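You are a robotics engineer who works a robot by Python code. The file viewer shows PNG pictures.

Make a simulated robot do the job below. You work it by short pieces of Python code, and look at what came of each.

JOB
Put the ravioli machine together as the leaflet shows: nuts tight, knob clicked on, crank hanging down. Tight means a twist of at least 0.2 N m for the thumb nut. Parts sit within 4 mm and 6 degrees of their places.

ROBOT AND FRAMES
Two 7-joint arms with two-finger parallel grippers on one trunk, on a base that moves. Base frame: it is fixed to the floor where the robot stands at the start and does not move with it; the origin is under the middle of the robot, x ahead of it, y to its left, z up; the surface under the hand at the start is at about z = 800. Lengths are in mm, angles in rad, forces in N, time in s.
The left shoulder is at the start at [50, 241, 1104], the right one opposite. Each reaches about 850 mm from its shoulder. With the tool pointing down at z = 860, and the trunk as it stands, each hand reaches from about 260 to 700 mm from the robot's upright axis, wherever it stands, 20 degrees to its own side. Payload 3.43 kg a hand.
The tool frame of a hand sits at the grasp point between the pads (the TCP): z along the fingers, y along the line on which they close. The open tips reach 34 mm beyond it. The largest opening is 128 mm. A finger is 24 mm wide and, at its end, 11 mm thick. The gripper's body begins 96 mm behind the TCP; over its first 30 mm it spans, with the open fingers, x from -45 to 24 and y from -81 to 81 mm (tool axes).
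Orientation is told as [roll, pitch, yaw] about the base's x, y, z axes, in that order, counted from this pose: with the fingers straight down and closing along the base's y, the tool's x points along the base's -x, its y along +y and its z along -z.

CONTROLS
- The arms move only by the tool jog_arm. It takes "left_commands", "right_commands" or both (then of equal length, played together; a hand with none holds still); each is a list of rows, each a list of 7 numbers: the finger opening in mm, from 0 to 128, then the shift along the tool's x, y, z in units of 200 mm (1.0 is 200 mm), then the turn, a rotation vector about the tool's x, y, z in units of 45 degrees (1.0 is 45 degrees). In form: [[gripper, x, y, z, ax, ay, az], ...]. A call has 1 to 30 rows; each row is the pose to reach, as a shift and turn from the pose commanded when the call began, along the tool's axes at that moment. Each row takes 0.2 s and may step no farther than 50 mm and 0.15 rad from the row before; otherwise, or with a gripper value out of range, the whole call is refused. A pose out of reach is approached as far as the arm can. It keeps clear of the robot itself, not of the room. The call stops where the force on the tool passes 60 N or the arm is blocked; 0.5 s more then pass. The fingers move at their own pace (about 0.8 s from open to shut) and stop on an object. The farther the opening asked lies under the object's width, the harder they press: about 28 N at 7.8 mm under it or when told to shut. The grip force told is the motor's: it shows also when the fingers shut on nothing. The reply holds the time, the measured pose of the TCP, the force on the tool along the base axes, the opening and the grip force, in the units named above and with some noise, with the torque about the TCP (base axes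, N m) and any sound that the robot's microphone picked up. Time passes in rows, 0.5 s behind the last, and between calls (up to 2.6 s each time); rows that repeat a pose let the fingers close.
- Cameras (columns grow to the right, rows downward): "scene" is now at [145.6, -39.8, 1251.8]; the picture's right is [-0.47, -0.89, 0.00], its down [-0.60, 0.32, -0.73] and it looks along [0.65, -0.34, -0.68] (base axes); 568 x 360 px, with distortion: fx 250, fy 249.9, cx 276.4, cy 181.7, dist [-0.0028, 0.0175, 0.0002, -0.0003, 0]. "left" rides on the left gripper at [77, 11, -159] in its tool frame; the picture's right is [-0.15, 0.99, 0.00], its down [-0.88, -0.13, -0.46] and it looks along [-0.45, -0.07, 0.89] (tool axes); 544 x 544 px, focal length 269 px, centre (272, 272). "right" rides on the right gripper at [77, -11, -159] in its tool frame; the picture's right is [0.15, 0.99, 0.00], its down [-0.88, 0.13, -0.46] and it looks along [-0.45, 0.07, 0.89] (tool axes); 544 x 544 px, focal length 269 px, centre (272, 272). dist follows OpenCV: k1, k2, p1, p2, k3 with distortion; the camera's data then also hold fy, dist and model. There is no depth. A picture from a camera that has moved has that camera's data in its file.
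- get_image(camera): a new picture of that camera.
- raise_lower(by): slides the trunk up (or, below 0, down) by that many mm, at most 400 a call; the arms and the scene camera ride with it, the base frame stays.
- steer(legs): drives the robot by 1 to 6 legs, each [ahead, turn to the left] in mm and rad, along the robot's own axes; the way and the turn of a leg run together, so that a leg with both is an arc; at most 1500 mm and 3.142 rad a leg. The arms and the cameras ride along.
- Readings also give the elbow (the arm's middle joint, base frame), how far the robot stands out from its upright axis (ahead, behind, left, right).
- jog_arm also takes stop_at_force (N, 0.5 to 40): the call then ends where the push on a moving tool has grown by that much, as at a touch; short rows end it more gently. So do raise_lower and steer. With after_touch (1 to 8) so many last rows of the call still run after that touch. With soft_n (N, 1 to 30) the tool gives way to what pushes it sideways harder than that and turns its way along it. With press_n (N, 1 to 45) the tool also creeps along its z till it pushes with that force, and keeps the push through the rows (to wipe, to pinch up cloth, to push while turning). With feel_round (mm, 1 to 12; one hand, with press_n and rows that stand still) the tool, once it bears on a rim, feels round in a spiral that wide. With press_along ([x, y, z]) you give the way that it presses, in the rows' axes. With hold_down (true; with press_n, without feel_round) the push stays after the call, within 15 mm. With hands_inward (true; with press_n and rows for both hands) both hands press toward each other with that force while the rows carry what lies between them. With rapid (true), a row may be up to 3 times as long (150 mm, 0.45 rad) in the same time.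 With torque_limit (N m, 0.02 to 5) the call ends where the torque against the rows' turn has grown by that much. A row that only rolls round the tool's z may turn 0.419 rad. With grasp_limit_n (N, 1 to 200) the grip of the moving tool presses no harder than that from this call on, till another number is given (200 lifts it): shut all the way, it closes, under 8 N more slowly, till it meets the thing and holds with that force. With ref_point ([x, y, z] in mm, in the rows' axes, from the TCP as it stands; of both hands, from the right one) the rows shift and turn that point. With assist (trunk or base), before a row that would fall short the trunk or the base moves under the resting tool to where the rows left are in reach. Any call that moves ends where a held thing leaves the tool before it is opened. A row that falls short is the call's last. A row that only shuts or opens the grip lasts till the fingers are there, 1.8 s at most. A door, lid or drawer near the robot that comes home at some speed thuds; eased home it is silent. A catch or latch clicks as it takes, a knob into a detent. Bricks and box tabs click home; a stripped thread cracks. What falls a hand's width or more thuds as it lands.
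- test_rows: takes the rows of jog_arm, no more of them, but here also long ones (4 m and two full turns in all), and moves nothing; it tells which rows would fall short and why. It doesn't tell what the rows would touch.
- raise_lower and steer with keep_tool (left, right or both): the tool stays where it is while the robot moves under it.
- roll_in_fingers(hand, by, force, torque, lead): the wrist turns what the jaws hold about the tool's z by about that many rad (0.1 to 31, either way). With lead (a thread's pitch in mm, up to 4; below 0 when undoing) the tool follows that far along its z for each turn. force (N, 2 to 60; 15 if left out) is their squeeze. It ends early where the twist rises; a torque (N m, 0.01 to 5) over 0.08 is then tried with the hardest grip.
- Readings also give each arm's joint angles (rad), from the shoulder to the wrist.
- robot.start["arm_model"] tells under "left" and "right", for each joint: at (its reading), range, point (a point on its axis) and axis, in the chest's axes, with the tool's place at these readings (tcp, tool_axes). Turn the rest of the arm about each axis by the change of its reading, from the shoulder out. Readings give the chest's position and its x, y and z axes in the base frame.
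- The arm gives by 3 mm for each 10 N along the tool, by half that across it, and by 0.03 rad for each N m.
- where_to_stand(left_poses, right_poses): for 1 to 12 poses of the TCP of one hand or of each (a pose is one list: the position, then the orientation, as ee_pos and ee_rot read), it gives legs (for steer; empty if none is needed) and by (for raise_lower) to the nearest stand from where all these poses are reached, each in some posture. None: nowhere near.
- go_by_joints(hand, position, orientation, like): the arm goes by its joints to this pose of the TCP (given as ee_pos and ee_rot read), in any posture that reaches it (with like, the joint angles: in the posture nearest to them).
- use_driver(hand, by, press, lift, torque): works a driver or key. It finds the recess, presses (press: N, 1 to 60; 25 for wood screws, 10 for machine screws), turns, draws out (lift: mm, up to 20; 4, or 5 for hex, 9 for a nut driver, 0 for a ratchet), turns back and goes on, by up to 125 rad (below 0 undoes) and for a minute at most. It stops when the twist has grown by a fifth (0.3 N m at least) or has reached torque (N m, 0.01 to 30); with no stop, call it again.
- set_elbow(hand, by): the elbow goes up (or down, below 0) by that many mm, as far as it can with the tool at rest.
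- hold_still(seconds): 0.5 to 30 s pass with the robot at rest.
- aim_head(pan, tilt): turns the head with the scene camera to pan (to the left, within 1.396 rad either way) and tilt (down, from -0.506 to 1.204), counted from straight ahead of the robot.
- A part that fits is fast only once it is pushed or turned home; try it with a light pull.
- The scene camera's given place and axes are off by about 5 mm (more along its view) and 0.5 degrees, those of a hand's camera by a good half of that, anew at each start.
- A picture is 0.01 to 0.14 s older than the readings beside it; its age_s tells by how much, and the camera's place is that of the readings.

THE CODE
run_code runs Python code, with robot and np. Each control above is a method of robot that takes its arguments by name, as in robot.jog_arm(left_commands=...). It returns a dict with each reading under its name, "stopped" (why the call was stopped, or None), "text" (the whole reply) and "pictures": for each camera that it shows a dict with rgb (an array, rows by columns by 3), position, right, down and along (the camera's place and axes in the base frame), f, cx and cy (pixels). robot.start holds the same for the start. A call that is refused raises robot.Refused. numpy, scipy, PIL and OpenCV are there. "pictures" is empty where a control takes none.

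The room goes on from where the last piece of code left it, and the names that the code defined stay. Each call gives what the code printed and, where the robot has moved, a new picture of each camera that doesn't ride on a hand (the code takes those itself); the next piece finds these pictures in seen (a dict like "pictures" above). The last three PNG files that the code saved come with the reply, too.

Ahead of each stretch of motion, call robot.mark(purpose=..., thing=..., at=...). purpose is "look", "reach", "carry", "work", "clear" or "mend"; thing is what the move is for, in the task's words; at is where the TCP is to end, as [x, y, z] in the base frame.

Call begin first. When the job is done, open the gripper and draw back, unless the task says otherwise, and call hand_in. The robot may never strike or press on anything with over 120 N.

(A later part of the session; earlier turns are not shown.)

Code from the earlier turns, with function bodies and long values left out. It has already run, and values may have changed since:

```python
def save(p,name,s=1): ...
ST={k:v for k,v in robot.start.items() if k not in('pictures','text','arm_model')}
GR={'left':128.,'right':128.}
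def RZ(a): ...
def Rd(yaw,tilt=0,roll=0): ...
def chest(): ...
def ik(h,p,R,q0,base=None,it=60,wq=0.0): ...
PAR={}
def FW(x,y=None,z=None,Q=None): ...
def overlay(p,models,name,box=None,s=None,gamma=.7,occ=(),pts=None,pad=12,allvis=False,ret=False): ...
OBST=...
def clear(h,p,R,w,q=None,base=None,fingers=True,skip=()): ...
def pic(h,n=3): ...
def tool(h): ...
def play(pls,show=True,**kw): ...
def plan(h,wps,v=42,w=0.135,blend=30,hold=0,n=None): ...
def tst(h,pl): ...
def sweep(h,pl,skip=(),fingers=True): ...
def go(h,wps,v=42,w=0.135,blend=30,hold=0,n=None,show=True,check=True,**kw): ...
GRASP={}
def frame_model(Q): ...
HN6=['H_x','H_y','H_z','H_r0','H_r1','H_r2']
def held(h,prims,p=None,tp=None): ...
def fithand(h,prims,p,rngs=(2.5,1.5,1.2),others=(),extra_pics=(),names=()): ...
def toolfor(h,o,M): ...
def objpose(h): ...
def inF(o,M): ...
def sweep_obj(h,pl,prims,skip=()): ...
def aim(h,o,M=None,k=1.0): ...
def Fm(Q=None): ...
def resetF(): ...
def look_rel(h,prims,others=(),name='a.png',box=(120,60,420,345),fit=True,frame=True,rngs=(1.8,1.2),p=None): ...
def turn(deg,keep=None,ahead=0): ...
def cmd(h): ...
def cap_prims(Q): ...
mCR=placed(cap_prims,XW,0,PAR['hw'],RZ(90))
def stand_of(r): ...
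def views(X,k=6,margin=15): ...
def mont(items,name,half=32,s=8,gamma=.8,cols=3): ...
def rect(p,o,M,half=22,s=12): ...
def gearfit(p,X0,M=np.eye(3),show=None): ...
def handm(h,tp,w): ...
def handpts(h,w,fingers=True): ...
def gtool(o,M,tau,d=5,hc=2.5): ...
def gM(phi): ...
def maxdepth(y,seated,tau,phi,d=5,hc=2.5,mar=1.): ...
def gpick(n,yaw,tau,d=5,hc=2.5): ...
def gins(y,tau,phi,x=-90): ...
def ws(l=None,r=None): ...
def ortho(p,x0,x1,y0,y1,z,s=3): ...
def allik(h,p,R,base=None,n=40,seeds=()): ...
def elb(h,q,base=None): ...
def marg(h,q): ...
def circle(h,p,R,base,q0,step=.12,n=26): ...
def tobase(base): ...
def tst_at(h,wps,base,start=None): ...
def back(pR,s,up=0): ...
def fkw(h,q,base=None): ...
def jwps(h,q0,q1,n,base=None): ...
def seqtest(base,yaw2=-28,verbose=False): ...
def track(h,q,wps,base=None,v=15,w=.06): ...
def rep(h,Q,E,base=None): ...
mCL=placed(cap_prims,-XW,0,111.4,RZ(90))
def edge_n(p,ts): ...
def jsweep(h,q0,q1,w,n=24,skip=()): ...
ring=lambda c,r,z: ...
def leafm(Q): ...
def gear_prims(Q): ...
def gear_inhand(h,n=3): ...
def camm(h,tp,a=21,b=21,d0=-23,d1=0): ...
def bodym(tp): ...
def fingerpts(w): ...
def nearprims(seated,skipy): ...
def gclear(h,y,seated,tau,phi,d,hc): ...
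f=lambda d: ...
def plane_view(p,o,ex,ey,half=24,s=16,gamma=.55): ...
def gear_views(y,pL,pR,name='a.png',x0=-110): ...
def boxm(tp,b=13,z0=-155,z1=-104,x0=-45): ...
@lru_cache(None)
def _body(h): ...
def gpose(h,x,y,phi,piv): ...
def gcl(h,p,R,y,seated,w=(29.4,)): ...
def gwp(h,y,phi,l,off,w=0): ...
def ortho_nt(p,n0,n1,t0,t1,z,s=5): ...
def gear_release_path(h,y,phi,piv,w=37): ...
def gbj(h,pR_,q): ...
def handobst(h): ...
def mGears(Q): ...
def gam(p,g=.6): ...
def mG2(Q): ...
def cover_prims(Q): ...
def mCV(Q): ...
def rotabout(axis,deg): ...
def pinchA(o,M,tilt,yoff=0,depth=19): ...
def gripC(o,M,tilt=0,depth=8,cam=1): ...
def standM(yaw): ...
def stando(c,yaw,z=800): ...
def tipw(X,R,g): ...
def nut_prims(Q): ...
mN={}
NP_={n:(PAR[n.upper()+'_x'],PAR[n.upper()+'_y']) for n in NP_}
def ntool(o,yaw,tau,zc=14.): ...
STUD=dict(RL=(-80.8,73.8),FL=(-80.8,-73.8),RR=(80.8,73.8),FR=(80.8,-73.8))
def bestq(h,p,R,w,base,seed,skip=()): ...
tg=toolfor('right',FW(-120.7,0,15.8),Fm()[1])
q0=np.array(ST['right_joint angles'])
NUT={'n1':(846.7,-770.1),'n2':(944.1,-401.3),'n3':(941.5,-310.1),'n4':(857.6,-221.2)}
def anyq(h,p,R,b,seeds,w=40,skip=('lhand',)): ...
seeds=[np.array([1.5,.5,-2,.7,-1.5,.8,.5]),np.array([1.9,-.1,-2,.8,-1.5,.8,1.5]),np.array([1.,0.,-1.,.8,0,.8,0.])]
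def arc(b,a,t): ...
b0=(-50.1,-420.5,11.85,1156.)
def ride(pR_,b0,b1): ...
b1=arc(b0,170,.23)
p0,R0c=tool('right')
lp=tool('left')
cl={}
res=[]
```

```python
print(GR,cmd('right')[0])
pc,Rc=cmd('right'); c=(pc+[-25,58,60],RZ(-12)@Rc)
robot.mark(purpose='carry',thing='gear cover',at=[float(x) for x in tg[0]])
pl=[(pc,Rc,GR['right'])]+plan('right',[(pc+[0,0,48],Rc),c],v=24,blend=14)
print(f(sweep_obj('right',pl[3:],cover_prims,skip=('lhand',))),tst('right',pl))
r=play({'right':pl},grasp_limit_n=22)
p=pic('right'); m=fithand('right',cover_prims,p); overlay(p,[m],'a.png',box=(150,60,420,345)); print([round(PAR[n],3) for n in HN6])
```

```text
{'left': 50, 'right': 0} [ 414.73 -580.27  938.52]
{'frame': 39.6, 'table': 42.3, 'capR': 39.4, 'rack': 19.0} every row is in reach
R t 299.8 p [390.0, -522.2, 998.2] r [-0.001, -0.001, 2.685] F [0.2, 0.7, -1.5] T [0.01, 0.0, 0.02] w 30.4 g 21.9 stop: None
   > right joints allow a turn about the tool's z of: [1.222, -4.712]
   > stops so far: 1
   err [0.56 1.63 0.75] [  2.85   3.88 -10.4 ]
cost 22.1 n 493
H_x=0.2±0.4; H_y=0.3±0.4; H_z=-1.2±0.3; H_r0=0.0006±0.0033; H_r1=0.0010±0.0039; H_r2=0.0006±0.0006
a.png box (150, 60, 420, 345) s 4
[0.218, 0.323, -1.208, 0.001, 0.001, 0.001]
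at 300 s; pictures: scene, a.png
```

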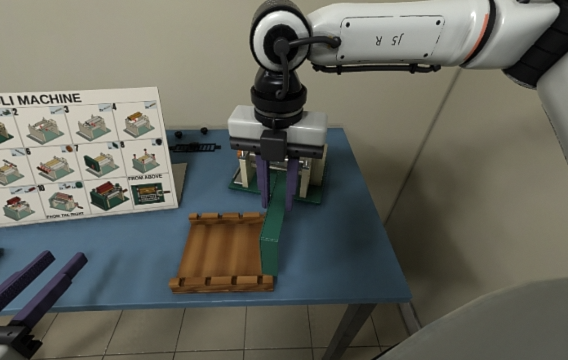

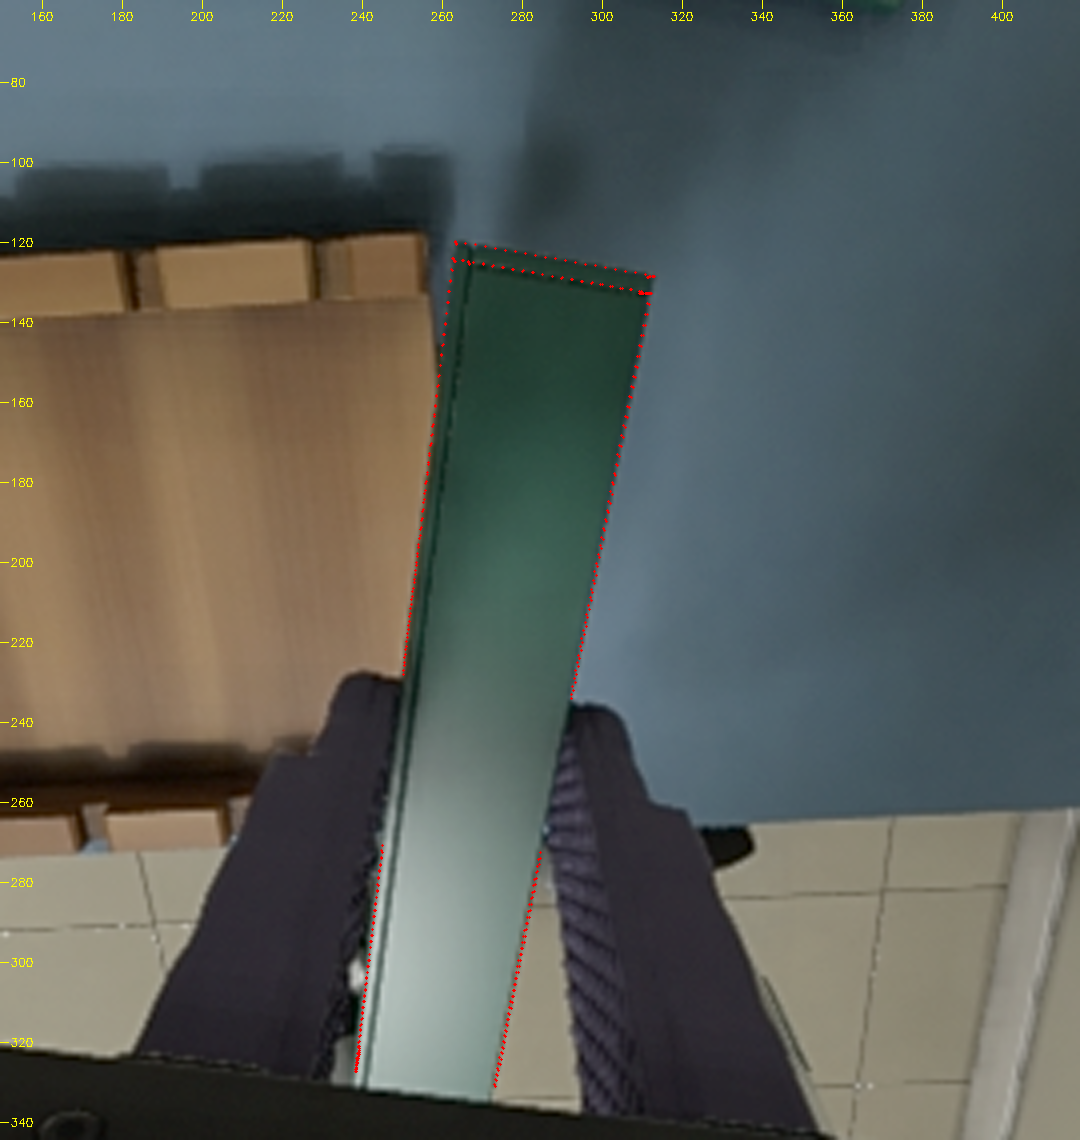

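```python
robot.mark(purpose='carry',thing='gear cover',at=[float(x) for x in tg[0]])
r=turn(np.degrees(.23),ahead=170); print(r['stopped'])
OBST['lhand']=handobst('left'); print(tool('left')[0],tool('right')[0], inF(*objpose('right')[:2]) if 'objpose' in globals() else None)
p=pic('right'); save(p,'r.png',2)
```

```text
R t 301.5 p [560.2, -368.2, 997.2] r [-0.001, 0.0, 2.917] F [-0.1, 0.2, -1.6] T [-0.04, 0.0, 0.03] w 30.4 g 21.5 stop: None
   > stops so far: 1
base [ 108.7 -368.8 1156.6] 25.0
None
[488.67  22.87 895.73] [ 561.64 -365.19  997.08] (array([-181.66, -188.6 ,   59.24]), array([ 0.18,  0.06, 17.19]))
at 302 s; pictures: scene, r.png
```

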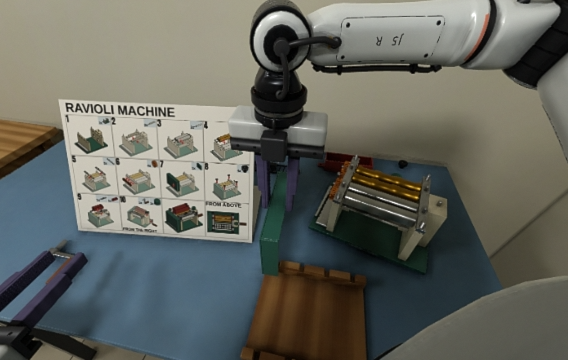

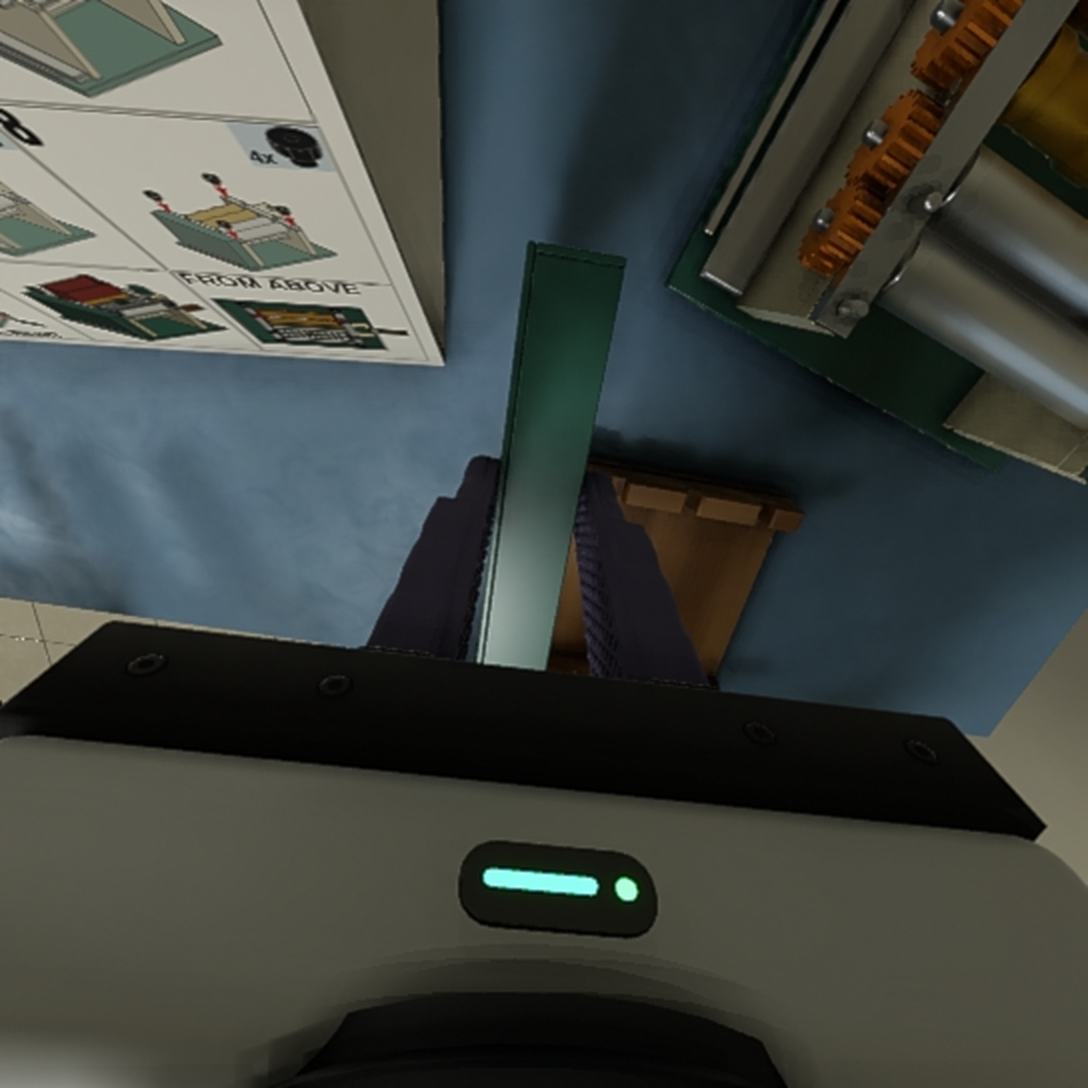

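```python
M=Fm()[1]
wps=[toolfor('right',FW(-168,-70,48),M),toolfor('right',FW(-146,0,28),M)]
pl=plan('right',wps,v=36,blend=30)
print(f(sweep_obj('right',pl,cover_prims)),f(sweep('right',pl)),tst('right',pl),len(pl))
robot.mark(purpose='carry',thing='gear cover',at=[float(x) for x in tg[0]])
r=play({'right':pl})
p=look_rel('right',cover_prims,others=[mCL,mCR,mGears],box=(170,40,480,345),rngs=(2,1.2))
```

```text
{'frame': 7.4, 'table': 28.0, 'r2': 29.1, 'r1': 27.7, 'r3': 28.7, 'r4': 18.6, 'capL': 26.1, 'rack': 18.4, 'gears': 17.6} {'frame': 37.1, 'r2': 26.4, 'r1': 39.5, 'r3': 26.7, 'r4': 44.5, 'capL': 33.4, 'gears': 22.1} every row is in reach 7
R t 303.5 p [703.3, -487.7, 966.7] r [-0.002, -0.005, 2.617] F [0.1, 0.4, -1.3] T [-0.04, 0.01, 0.03] w 30.4 g 21.2 stop: None
   > right joints allow a turn about the tool's z of: [1.396, -4.363]
   > stops so far: 1
   err [1.6  0.54 0.75] [ 2.62 -0.16 -1.98]
cost 40.6 n 474
H_x=0.4±0.4; H_y=0.2±0.4; H_z=-0.6±0.4; H_r0=-0.0004±0.0034; H_r1=0.0033±0.0040; H_r2=0.0053±0.0009
frame shift [ 1.05 -0.55  0.67  0.3   0.7   0.48] med res [(320, np.float64(0.22))]
part in frame [-147.61   -0.06   27.42] [ 0.02  0.05 -0.4 ]
a.png box (170, 40, 480, 345) s 4
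at 303 s; pictures: scene, a.png
```

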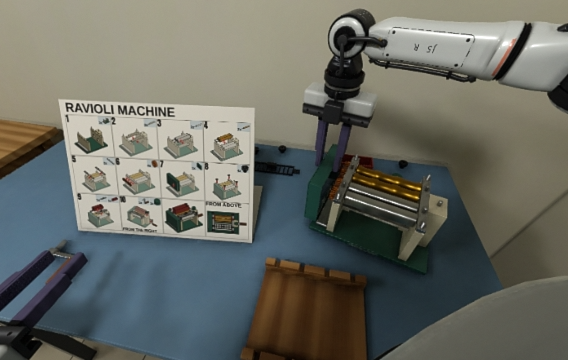

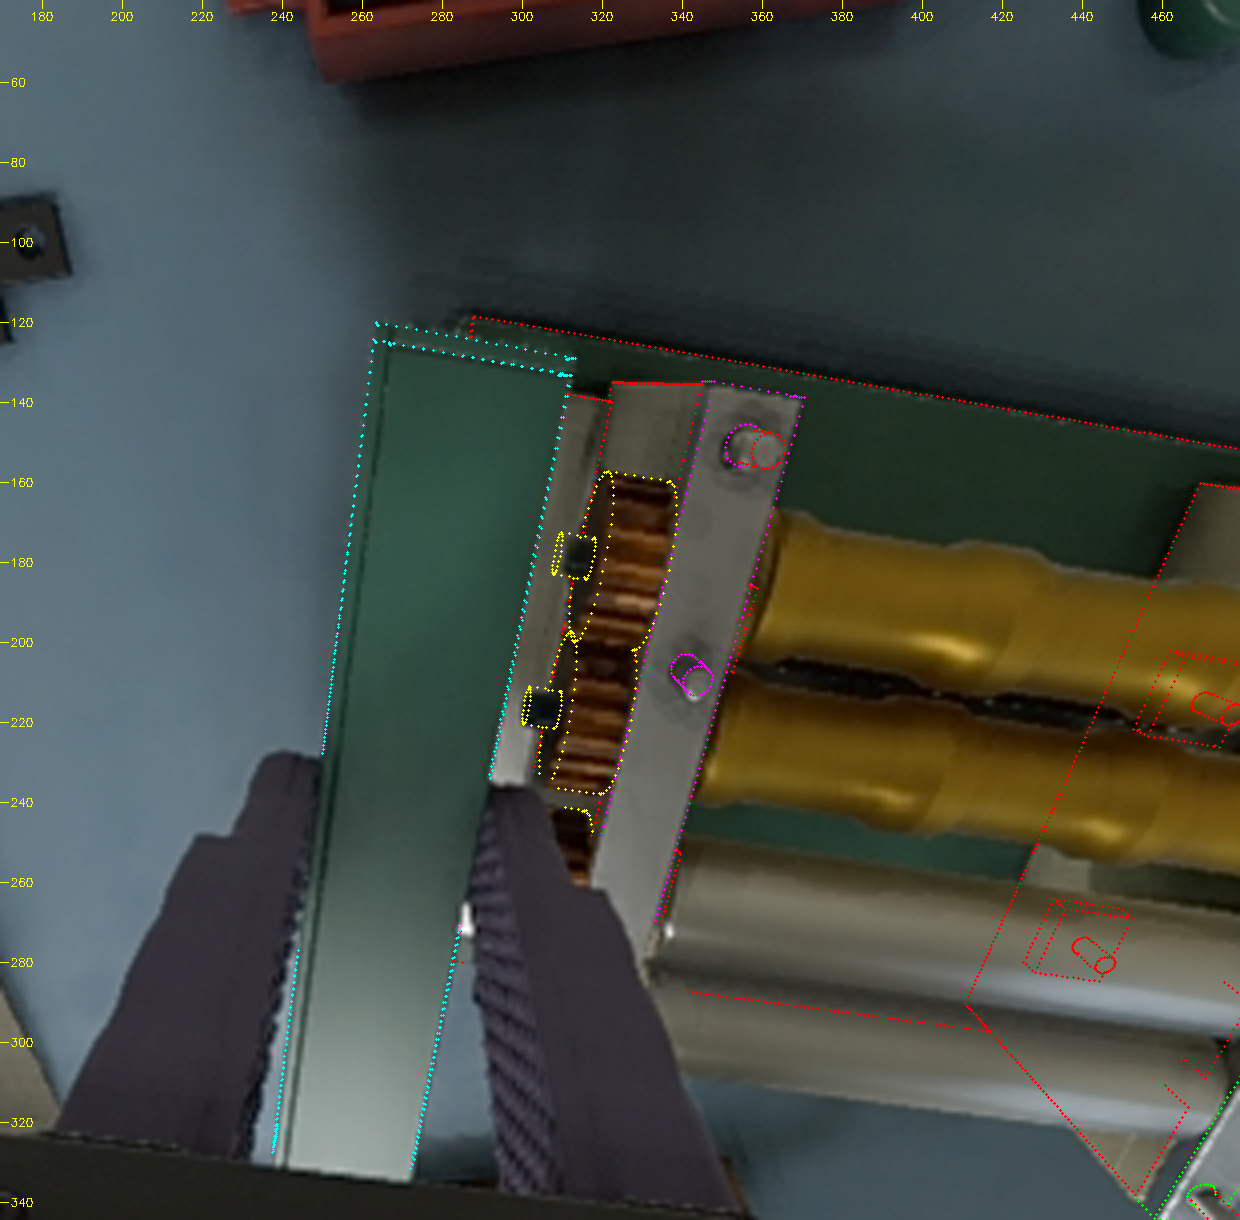

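```python
M=Fm()[1]
a=aim('right',FW(-121.2,0,25.5),M)
pl=plan('right',[a],v=9)
print(f(sweep_obj('right',pl,cover_prims)),len(pl))
r=play({'right':pl},stop_at_force=4)
p=look_rel('right',cover_prims,others=[mCL,mCR,mGears],box=(200,90,420,345),rngs=(1.5,1.2))
S=pic('scene'); overlay(S,[held('right',cover_prims,tp=tool('right')),frame_model],'b.png',box=(290,120,390,250),gamma=.6)
```

```text
{'frame': -0.4, 'table': 25.3, 'r2': 9.9, 'r1': 9.9, 'r3': 10.0, 'r4': 10.1, 'capL': -0.2, 'gears': 13.6} 5
R t 305.2 p [690.3, -512.1, 964.1] r [-0.003, -0.005, 2.624] F [0.2, 0.8, -1.3] T [-0.03, 0.02, 0.01] w 30.4 g 22.0 stop: None
   > right joints allow a turn about the tool's z of: [1.396, -4.363]
   > stops so far: 1
   err [0.86 2.08 1.24] [ 3.31 -1.49  0.3 ]
cost 34.3 n 463
H_x=0.5±0.4; H_y=0.3±0.4; H_z=-0.6±0.3; H_r0=0.0005±0.0033; H_r1=0.0051±0.0040; H_r2=0.0013±0.0008
frame shift [0.47 1.29 0.48 0.82 3.34 1.24] med res [(407, np.float64(0.23))]
part in frame [-120.9     0.11   26.13] [-0.01  0.08  0.33]
a.png box (200, 90, 420, 345) s 5
b.png box (290, 120, 390, 250) s 10
at 305 s; pictures: scene, a.png, b.png
```

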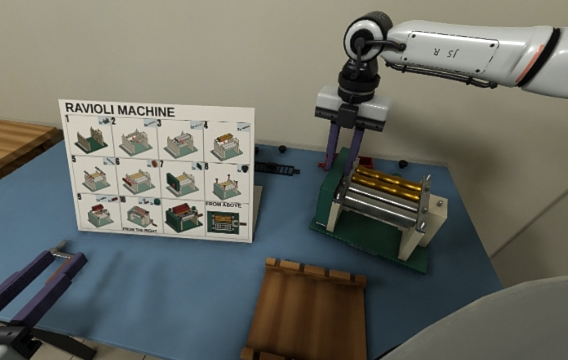

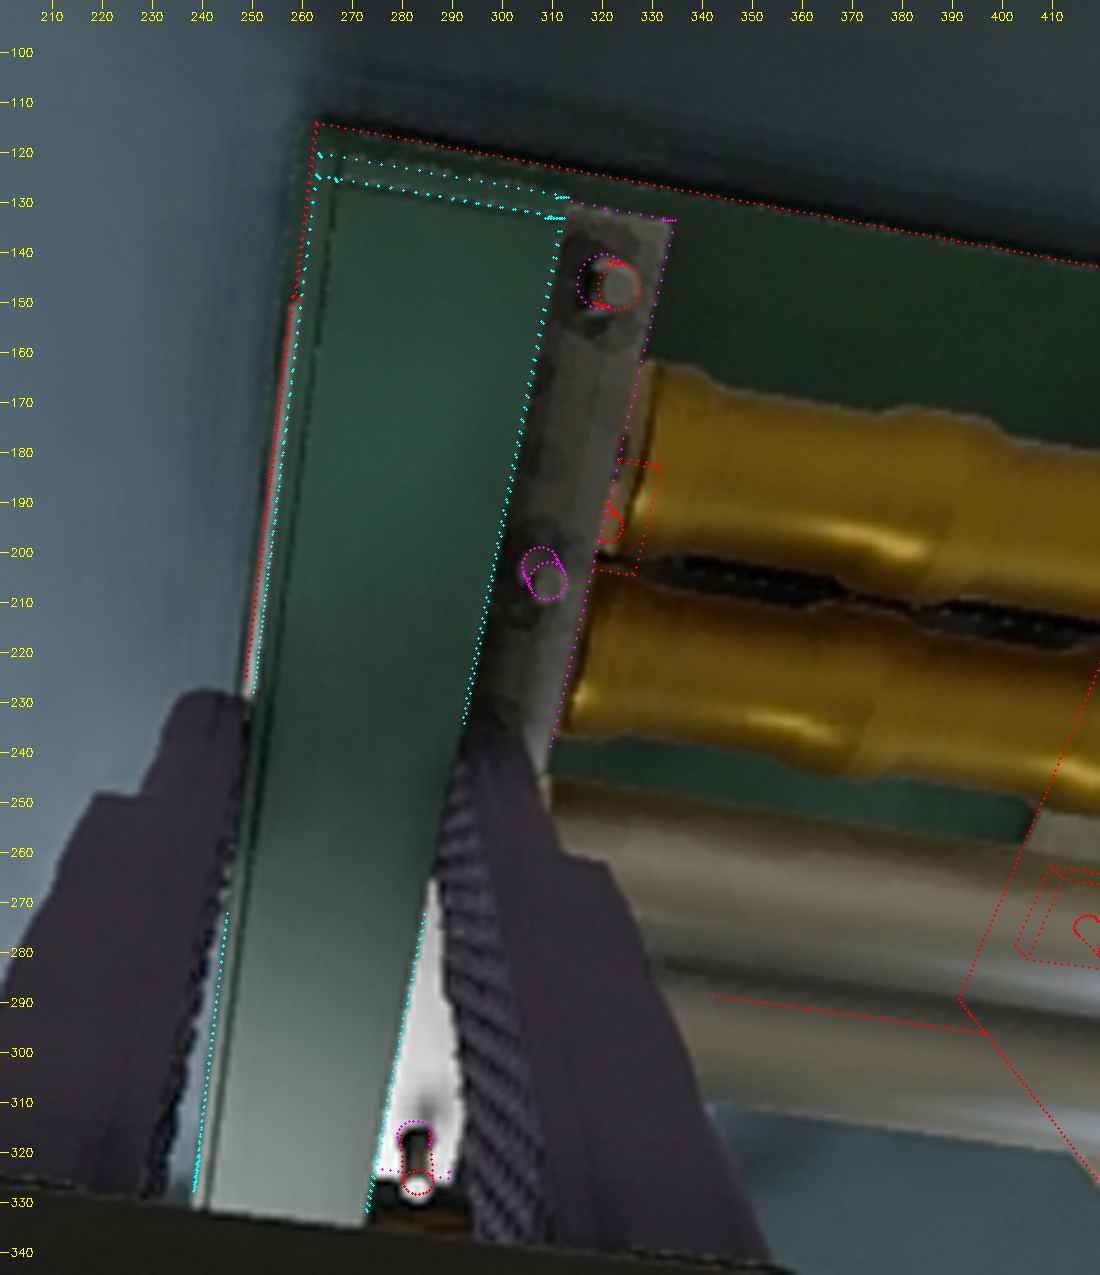

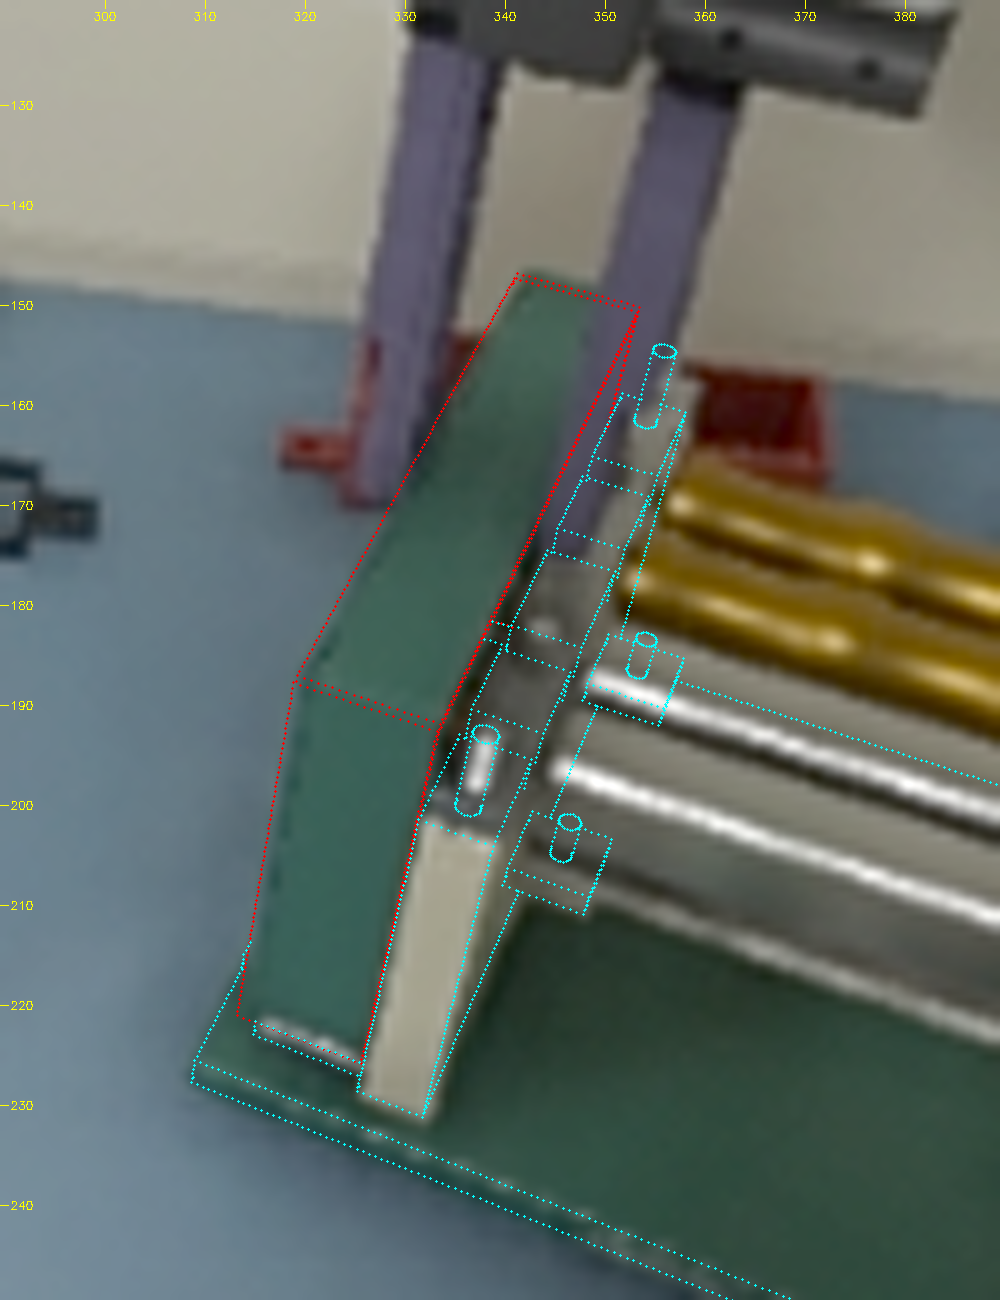

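```python
pc,Rc=cmd('right'); Rn=RZ(-.15)@Rc
robot.mark(purpose='carry',thing='gear cover',at=[float(x) for x in pc-[0,0,10.5]])
pl=plan('right',[(pc-[0,0,12.5],Rn)],v=2.5)
r=play({'right':pl},stop_at_force=3)
p=look_rel('right',cover_prims,others=[mCL,mCR,mGears],box=(200,90,420,345),rngs=(1.5,1.2))
S=pic('scene'); overlay(S,[held('right',cover_prims,tp=tool('right'))],'b.png',box=(290,120,390,250),gamma=.6)
```

```text
R t 306.7 p [690.9, -511.0, 959.9] r [-0.005, -0.003, 2.624] F [0.3, 0.1, 0.6] T [-0.06, -0.03, -0.02] w 30.4 g 21.2 stop: stopped in row 5 (right hand): the force on the tool changed by as much as was asked; the commanded pose now lies on the row's line, as far along as the tool got
   > right joints allow a turn about the tool's z of: [1.396, -4.363]
   > stops so far: 1
   > stopped in row 5 (right hand): the force on the tool changed by as much as was asked; the commanded pose now lies on the row's line, as far along as the tool got
cost 38.6 n 472
H_x=0.4±0.4; H_y=0.5±0.4; H_z=-1.4±0.3; H_r0=0.0016±0.0033; H_r1=0.0046±0.0040; H_r2=-0.0010±0.0008
frame shift [ 0.95  2.25  1.42 -0.83  2.97  4.57] med res [(424, np.float64(0.23))]
part in frame [-121.71    0.46   21.65] [0.01 0.05 0.42]
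a.png box (200, 90, 420, 345) s 5
b.png box (290, 120, 390, 250) s 10
at 307 s; pictures: scene, a.png, b.png
```

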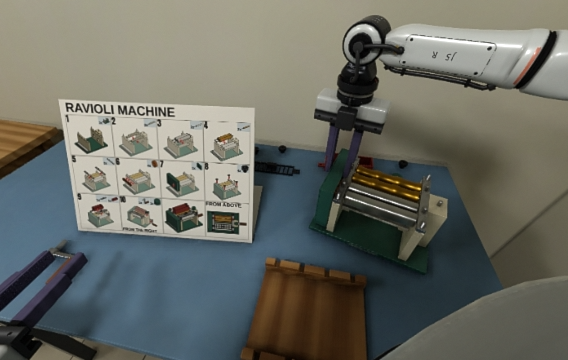

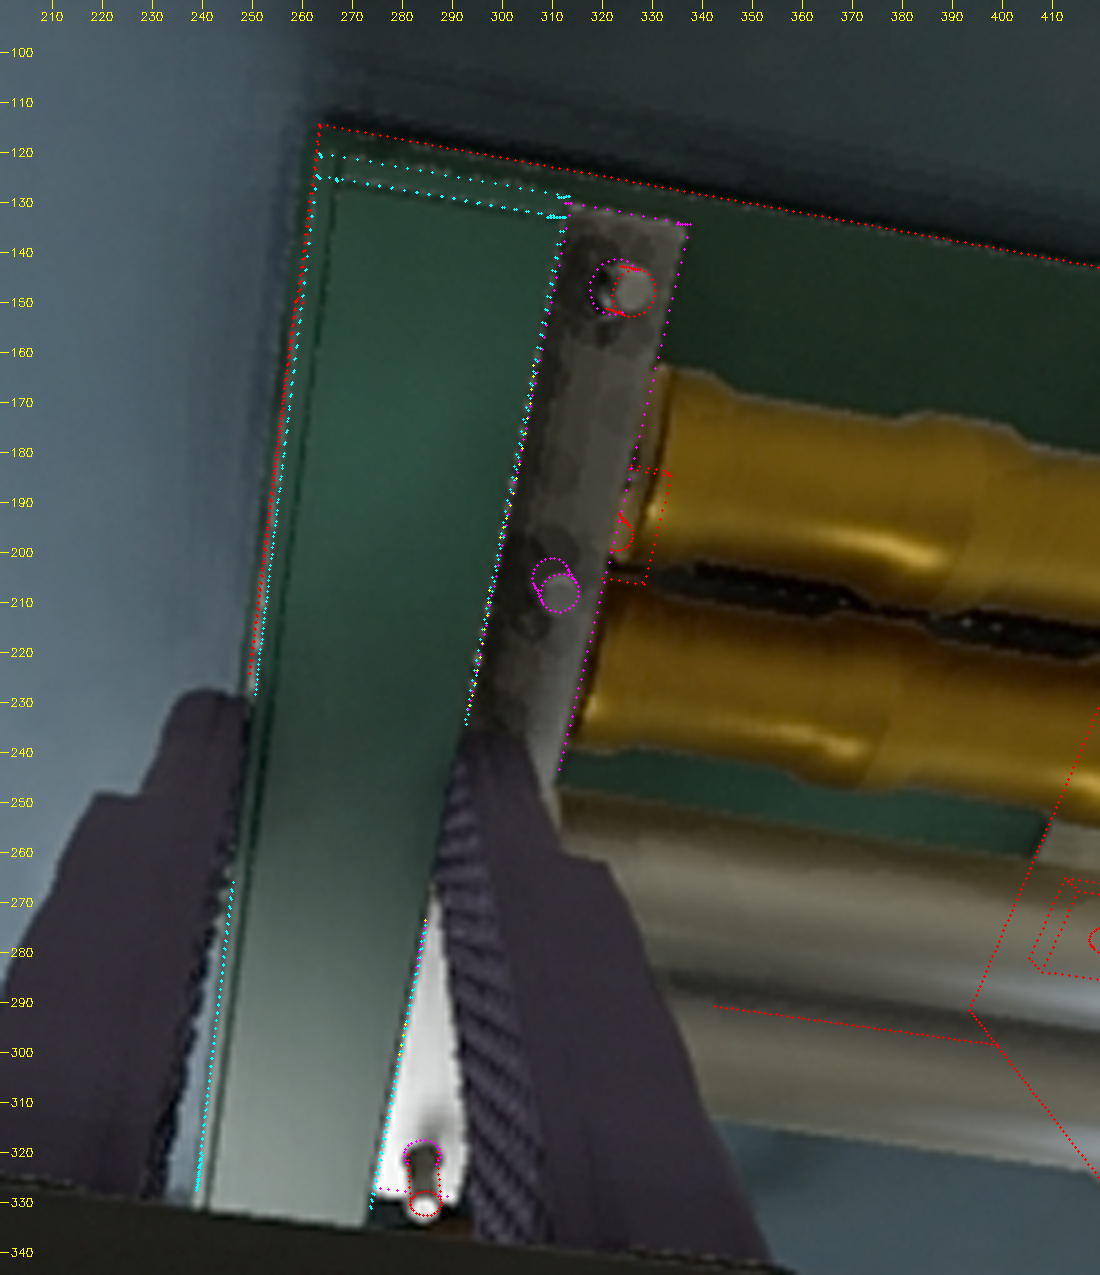

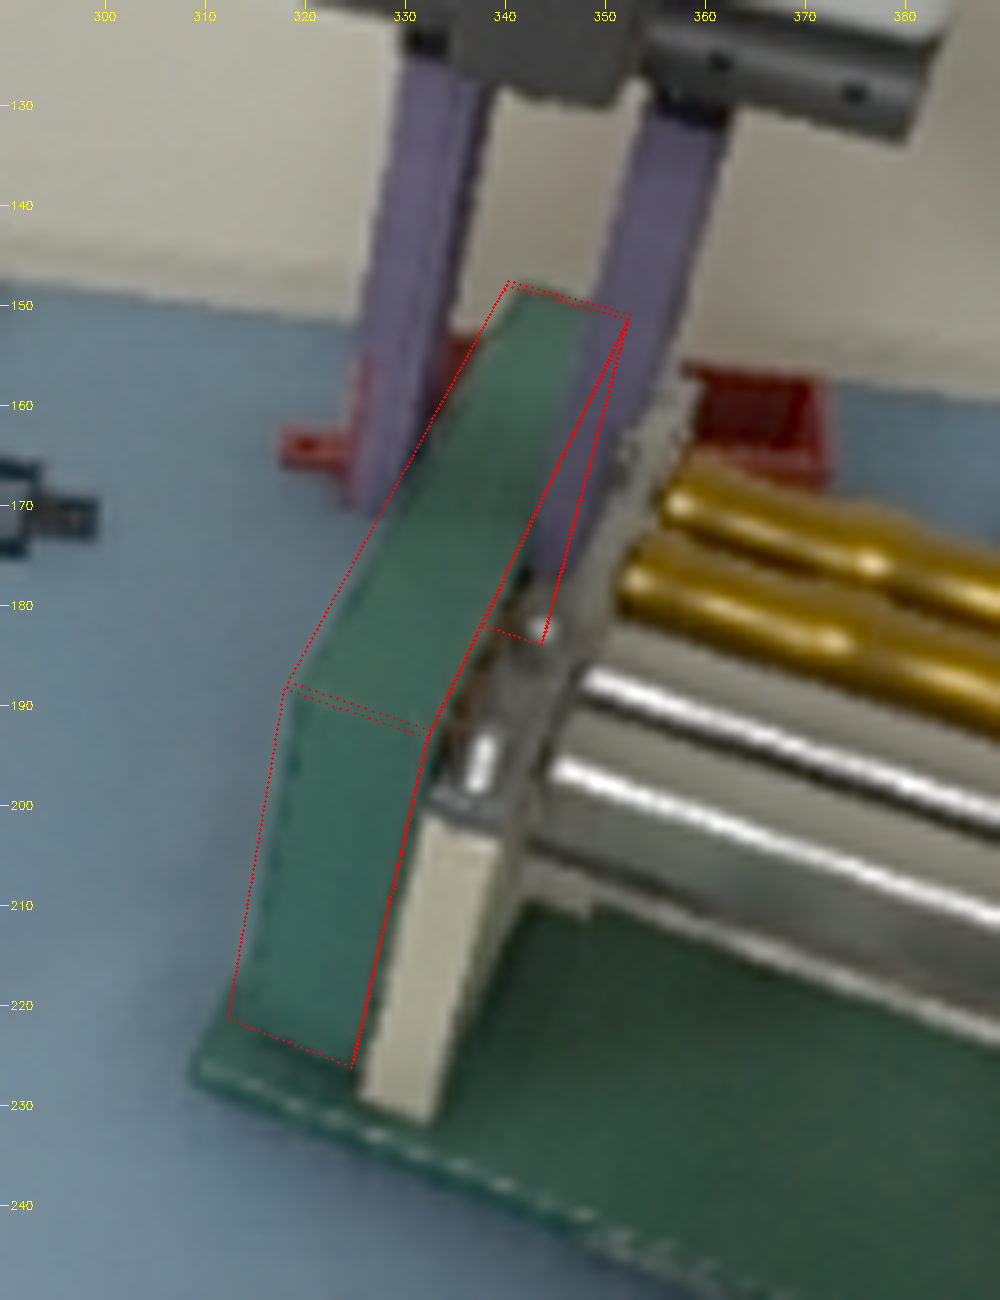

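```python
pc,Rc=cmd('right'); print(pc,tool('right')[0]); X=Fm()[1][:,0]
pl=plan('right',[(pc+1.5*X,RZ(-.4)@Rc)],n=3,hold=6)
r=play({'right':pl},press_n=2.5)
p=look_rel('right',cover_prims,others=[mCL,mCR,mGears],box=(200,90,420,345),rngs=(1.5,1.2))
```

```text
[ 691.85 -509.42  960.56] [ 692.79 -507.84  961.23]
R t 308.7 p [689.1, -511.6, 954.1] r [-0.006, -0.003, 2.619] F [-0.1, 2.2, 2.1] T [-0.02, 0.0, 0.12] w 30.4 g 21.7 stop: None
   > right joints allow a turn about the tool's z of: [1.396, -4.363]
   > stops so far: 1
cost 32.6 n 476
H_x=0.6±0.4; H_y=0.2±0.4; H_z=-0.3±0.4; H_r0=0.0010±0.0033; H_r1=0.0058±0.0040; H_r2=-0.0017±0.0008
frame shift [0.34 0.81 0.74 1.17 1.28 0.32] med res [(381, np.float64(0.18))]
part in frame [-120.1    -0.3    15.19] [0.13 0.2  0.15]
a.png box (200, 90, 420, 345) s 5
at 309 s; pictures: scene, a.png
```

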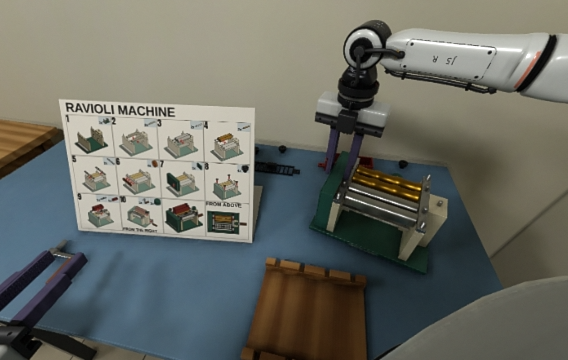

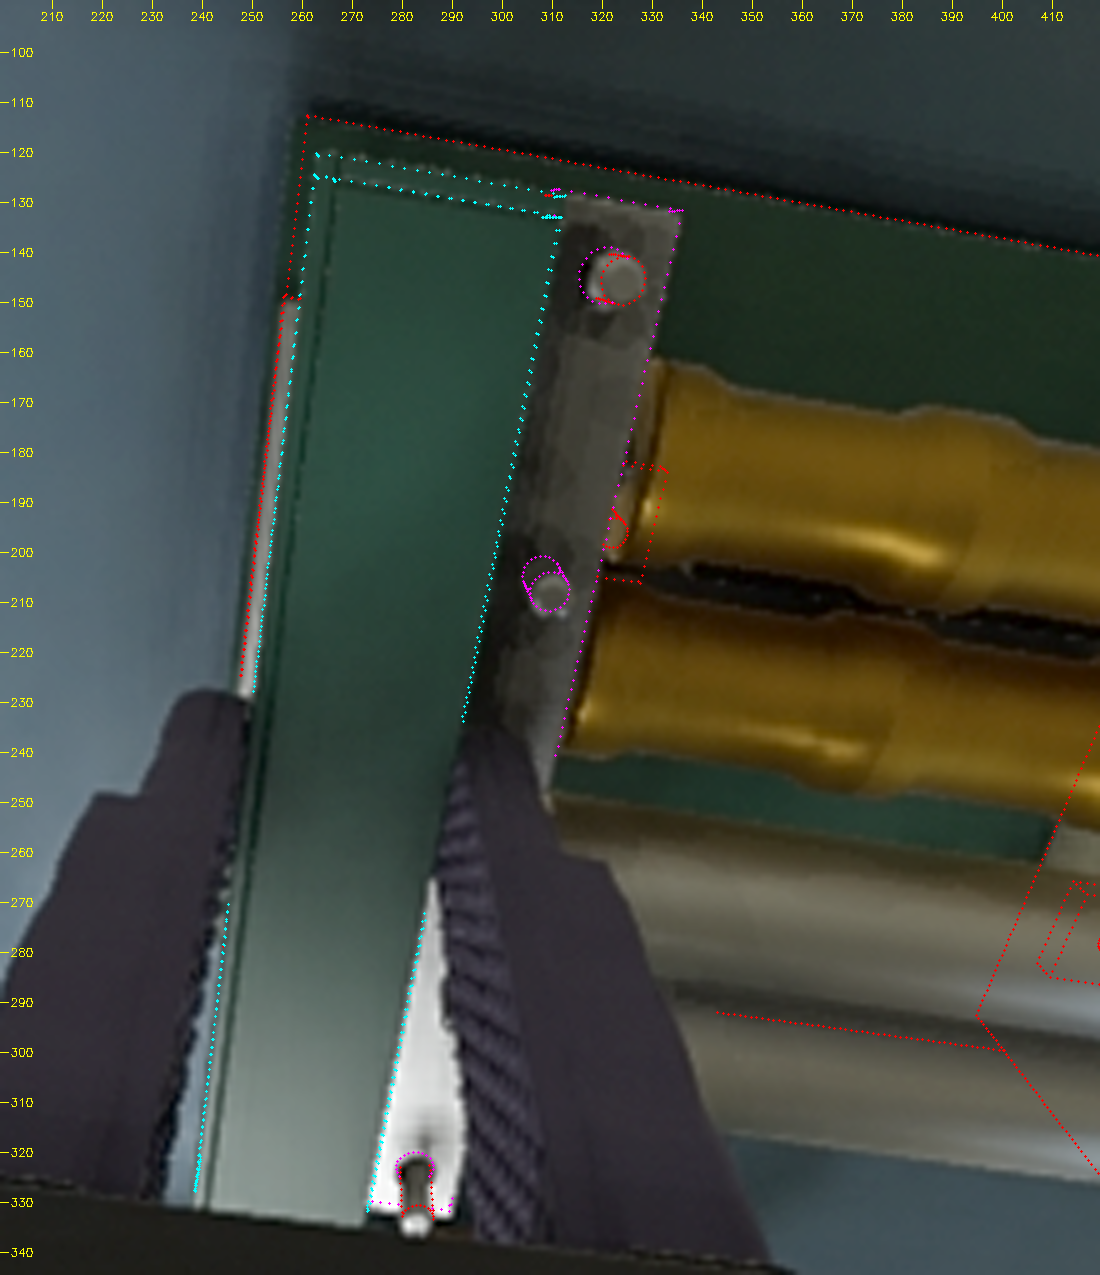

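```python
resetF()
COV=(-120.5,0,15.8)
mCover=lambda Q:(Fm(Q)[0]+Fm(Q)[1]@np.array(COV),Fm(Q)[1],cover_prims(Q))
OBST['cover']=mCover
print({k:round(PAR[k],2) for k in('uR','uH','uD','ur','uh')},STUD,{k:(v if not callable(v) else 'fn') for k,v in NP_.items()})
def ntool(o,yaw,tau,zc=16.,bk=6.,dx=0.):
    R=Rd(180+yaw,-tau); c=np.array(o,float)+[0,0,zc]
    return c-R[:,2]*(34-bk)+R[:,0]*dx,R
SW={k:FW(sx*80.8,sy*73.8,133.4) for k,(sx,sy) in dict(RL=(-1,1),FL=(-1,-1),RR=(1,1),FR=(1,-1)).items()}
print(SW)
q0=np.array(ST['right_joint angles']); print(q0,chest()[0])
bb=(108.7,-368.8,25.,1156.)
for zt in (1156,1090):
  b=(*bb[:3],zt); print('trunk',zt)
  for s in SW:
    for tau in(0,30,45,55):
        row=[]
        for y in(-60,-40,-20,0,20,40,60,80,100):
            pR_=ntool(SW[s],y,tau); r=anyq('right',*pR_,b,[q0])
            row.append('  -  ' if r is None else f'{r[3]:.2f}/{min(r[2],99):.0f}')
        print(s,tau,' '.join(f'{x:>8}' for x in row))
```

```text
{'uR': 12.33, 'uH': 20.31, 'uD': 9.4, 'ur': 5.99, 'uh': 2.7} {'RL': (-80.8, 73.8), 'FL': (-80.8, -73.8), 'RR': (80.8, 73.8), 'FR': (80.8, -73.8)} {'n1': (846.7176431054118, -770.0785074392422), 'n2': (944.1136214282745, -401.27609069263104), 'n3': (941.5206774863279, -310.08333448617), 'n4': (857.6497320587806, -221.2005063416658)}
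{'RL': array([ 742.81, -569.19,  933.4 ]), 'FL': array([ 615.  , -495.37,  933.4 ]), 'RR': array([ 661.98, -709.13,  933.4 ]), 'FR': array([ 534.17, -635.3 ,  933.4 ])}
[ 1.85  1.13 -1.82  1.68 -1.45  1.55  1.49] [ 109.1 -368.2 1154.6]
trunk 1156
RL 0  0.47/99  0.46/97  0.46/96  0.46/99  0.46/99  0.45/99  0.45/99  0.45/99  0.45/99
RL 30  0.37/99  0.41/99  0.51/99  0.48/99  0.53/99  0.65/99  0.84/99  0.70/99  0.55/90
RL 45  0.27/79  0.33/79  0.33/79  0.27/89  0.34/89  0.52/89  0.79/84  0.68/89  0.51/66
RL 55  0.18/61  0.27/55  0.26/55  0.16/67  0.26/67  0.48/66  0.79/60  0.51/68  0.38/53
FL 0  0.47/99  0.47/99  0.46/99  0.46/99  0.46/99  0.46/99  0.45/99  0.45/99  0.45/99
FL 30  0.28/99  0.27/99  0.13/99  0.04/99  0.04/99  0.12/99  0.26/99  0.43/99  0.61/99
FL 45  0.19/92  0.23/99      -        -        -        -    0.20/84  0.44/89  0.70/90
FL 55  0.11/84  0.18/99      -        -        -        -    0.20/60  0.48/66  0.78/67
RR 0  0.27/99  0.27/99  0.27/99  0.27/99  0.27/99  0.27/99  0.27/99  0.27/99  0.27/99
RR 30  0.19/99  0.31/99  0.26/99  0.30/99  0.42/99  0.55/99  0.64/99  0.65/99  0.38/99
RR 45  0.10/89  0.14/79  0.06/79  0.13/87  0.31/94  0.39/99  0.54/99  0.67/99  0.30/99
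RR 55  0.05/67  0.07/55      -    0.06/69  0.27/81  0.34/92  0.52/99  0.62/99  0.22/96
FR 0  0.24/99  0.24/99  0.24/99  0.24/99  0.24/99  0.24/99  0.24/99  0.24/99  0.24/99
FR 30      -        -        -        -        -        -    0.20/99  0.36/99  0.51/99
FR 45      -        -        -        -        -        -    0.14/99  0.34/99  0.55/94
FR 55      -        -        -        -        -    0.04/99  0.14/99  0.34/92  0.57/81
trunk 1090
RL 0  0.33/99  0.34/97  0.34/96  0.36/99  0.36/99  0.37/99  0.38/99  0.38/99  0.37/99
RL 30  0.25/99  0.34/99  0.44/99  0.52/99  0.57/99  0.69/99  0.66/99  0.57/99  0.43/90
RL 45  0.19/79  0.27/79  0.35/79  0.28/89  0.35/89  0.53/89  0.80/84  0.69/89  0.41/66
RL 55  0.16/61  0.20/55  0.24/55  0.16/67  0.24/67  0.47/66  0.77/60  0.65/68  0.38/53
FL 0  0.39/99  0.40/99  0.40/99  0.40/99  0.39/99  0.39/99  0.38/99  0.38/99  0.38/99
FL 30  0.30/99  0.32/99  0.18/99  0.10/99  0.09/99  0.17/99  0.30/99  0.47/99  0.54/99
FL 45  0.20/92  0.24/99      -        -        -        -    0.21/84  0.45/89  0.67/90
FL 55  0.16/84  0.21/99      -        -        -        -    0.18/60  0.47/66  0.74/67
RR 0  0.09/99  0.09/99  0.09/99  0.09/99  0.09/99  0.09/99  0.09/99  0.09/99  0.09/99
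RR 30  0.07/99  0.19/99  0.31/99  0.35/99  0.46/99  0.59/99  0.61/99  0.44/99  0.16/99
RR 45  0.04/89  0.15/79  0.08/79  0.14/66  0.32/94  0.41/99  0.55/99  0.52/99  0.14/99
RR 55      -    0.05/55      -    0.04/69  0.21/81  0.30/92  0.49/99  0.52/99  0.10/96
FR 0  0.25/99  0.25/99  0.25/99  0.25/99  0.25/99  0.25/99  0.25/99  0.25/99  0.25/99
FR 30      -        -        -        -        -    0.09/99  0.24/99  0.40/99  0.48/99
FR 45      -        -        -        -        -    0.04/99  0.18/99  0.36/99  0.51/94
FR 55      -        -        -        -        -        -    0.07/99  0.30/92  0.49/81
at 309 s; pictures: none, as the robot has not moved
```

```python
pc,Rc=cmd('right'); print(pc,tool('right')[0])
G=ntool((*NUT['n2'],800),18,33); H=back(G,50,8)
up=(pc+[0,0,38],Rc,44)
wps=[up,(np.array([800.,-470,985]),Rd(180+0,-18),44),(*H,44)]
pl=[(pc,Rc,44)]*2+plan('right',wps,v=40,blend=30)
Q,E,_=track('right',np.array(ST['right_joint angles']),wps+[G]); print(rep('right',Q,E))
print(f(sweep('right',pl[3:])),f(clear('right',*G,44,Q[-1])),tst('right',pl+[(*G,44)]),len(pl))
```

```text
[ 689.6  -511.04  954.4 ] [ 690.11 -510.47  954.7 ]
end [ 1.45  0.61 -1.79  0.82 -1.7   0.75  0.46] elb [ 563. -601. 1118.] marg 0.38 maxstep 0.08 min|j6| 0.75 maxj2 1.13 err 0.0
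{'frame': 43.2, 'wall': 40.9, 'r2': 35.4, 'r3': 35.0, 'capL': 30.1, 'gears': 34.6, 'cover': 25.2} {'wall': 18.0, 'table': 4.4, 'guard': 32.4} every row is in reach 13
at 309 s; pictures: scene
```

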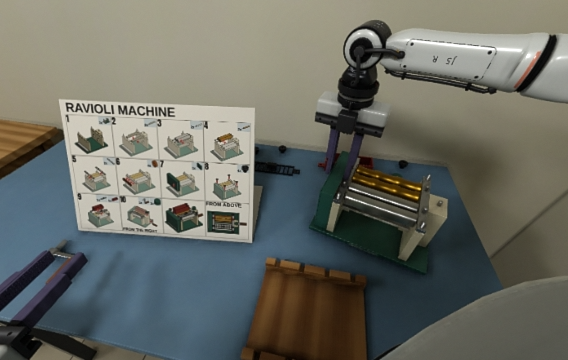

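```python
robot.mark(purpose='clear',thing='gear cover',at=[float(x) for x in up[0]])
pl=[(pc,Rc,44)]*2+plan('right',[up],v=25)
r=play({'right':pl},grasp_limit_n=7)
robot.mark(purpose='reach',thing='thumb nut',at=[float(x) for x in G[0]])
r=go('right',wps[1:],v=42,blend=40)
p=pic('right'); overlay(p,[mN['n2']],'a.png',pad=40,gamma=.55); save(p,'r.png',2)
```

```text
R t 311.1 p [689.6, -513.8, 990.8] r [-0.004, -0.003, 2.619] F [0.1, -0.2, 0.3] T [0.0, 0.0, -0.01] w 44.2 g 0.1 stop: None
   > right joints allow a turn about the tool's z of: [1.396, -4.363]
   > stops so far: 1
   err [ 0.46 -1.89 -1.34] [-0.65  0.67  0.3 ]
R t 313.6 p [902.2, -418.1, 886.0] r [0.002, 0.567, -2.825] F [0.1, -0.6, 0.0] T [-0.02, 0.02, -0.01] w 44.2 g 0.1 stop: None
   > right joints allow a turn about the tool's z of: [2.443, -3.491]
   > stops so far: 1
   err [ 0.5  -2.33 -2.29] [-2.67  8.23 -1.28]
a.png box (212, 173, 319, 282) s 12
at 314 s; pictures: scene, a.png, r.png
```

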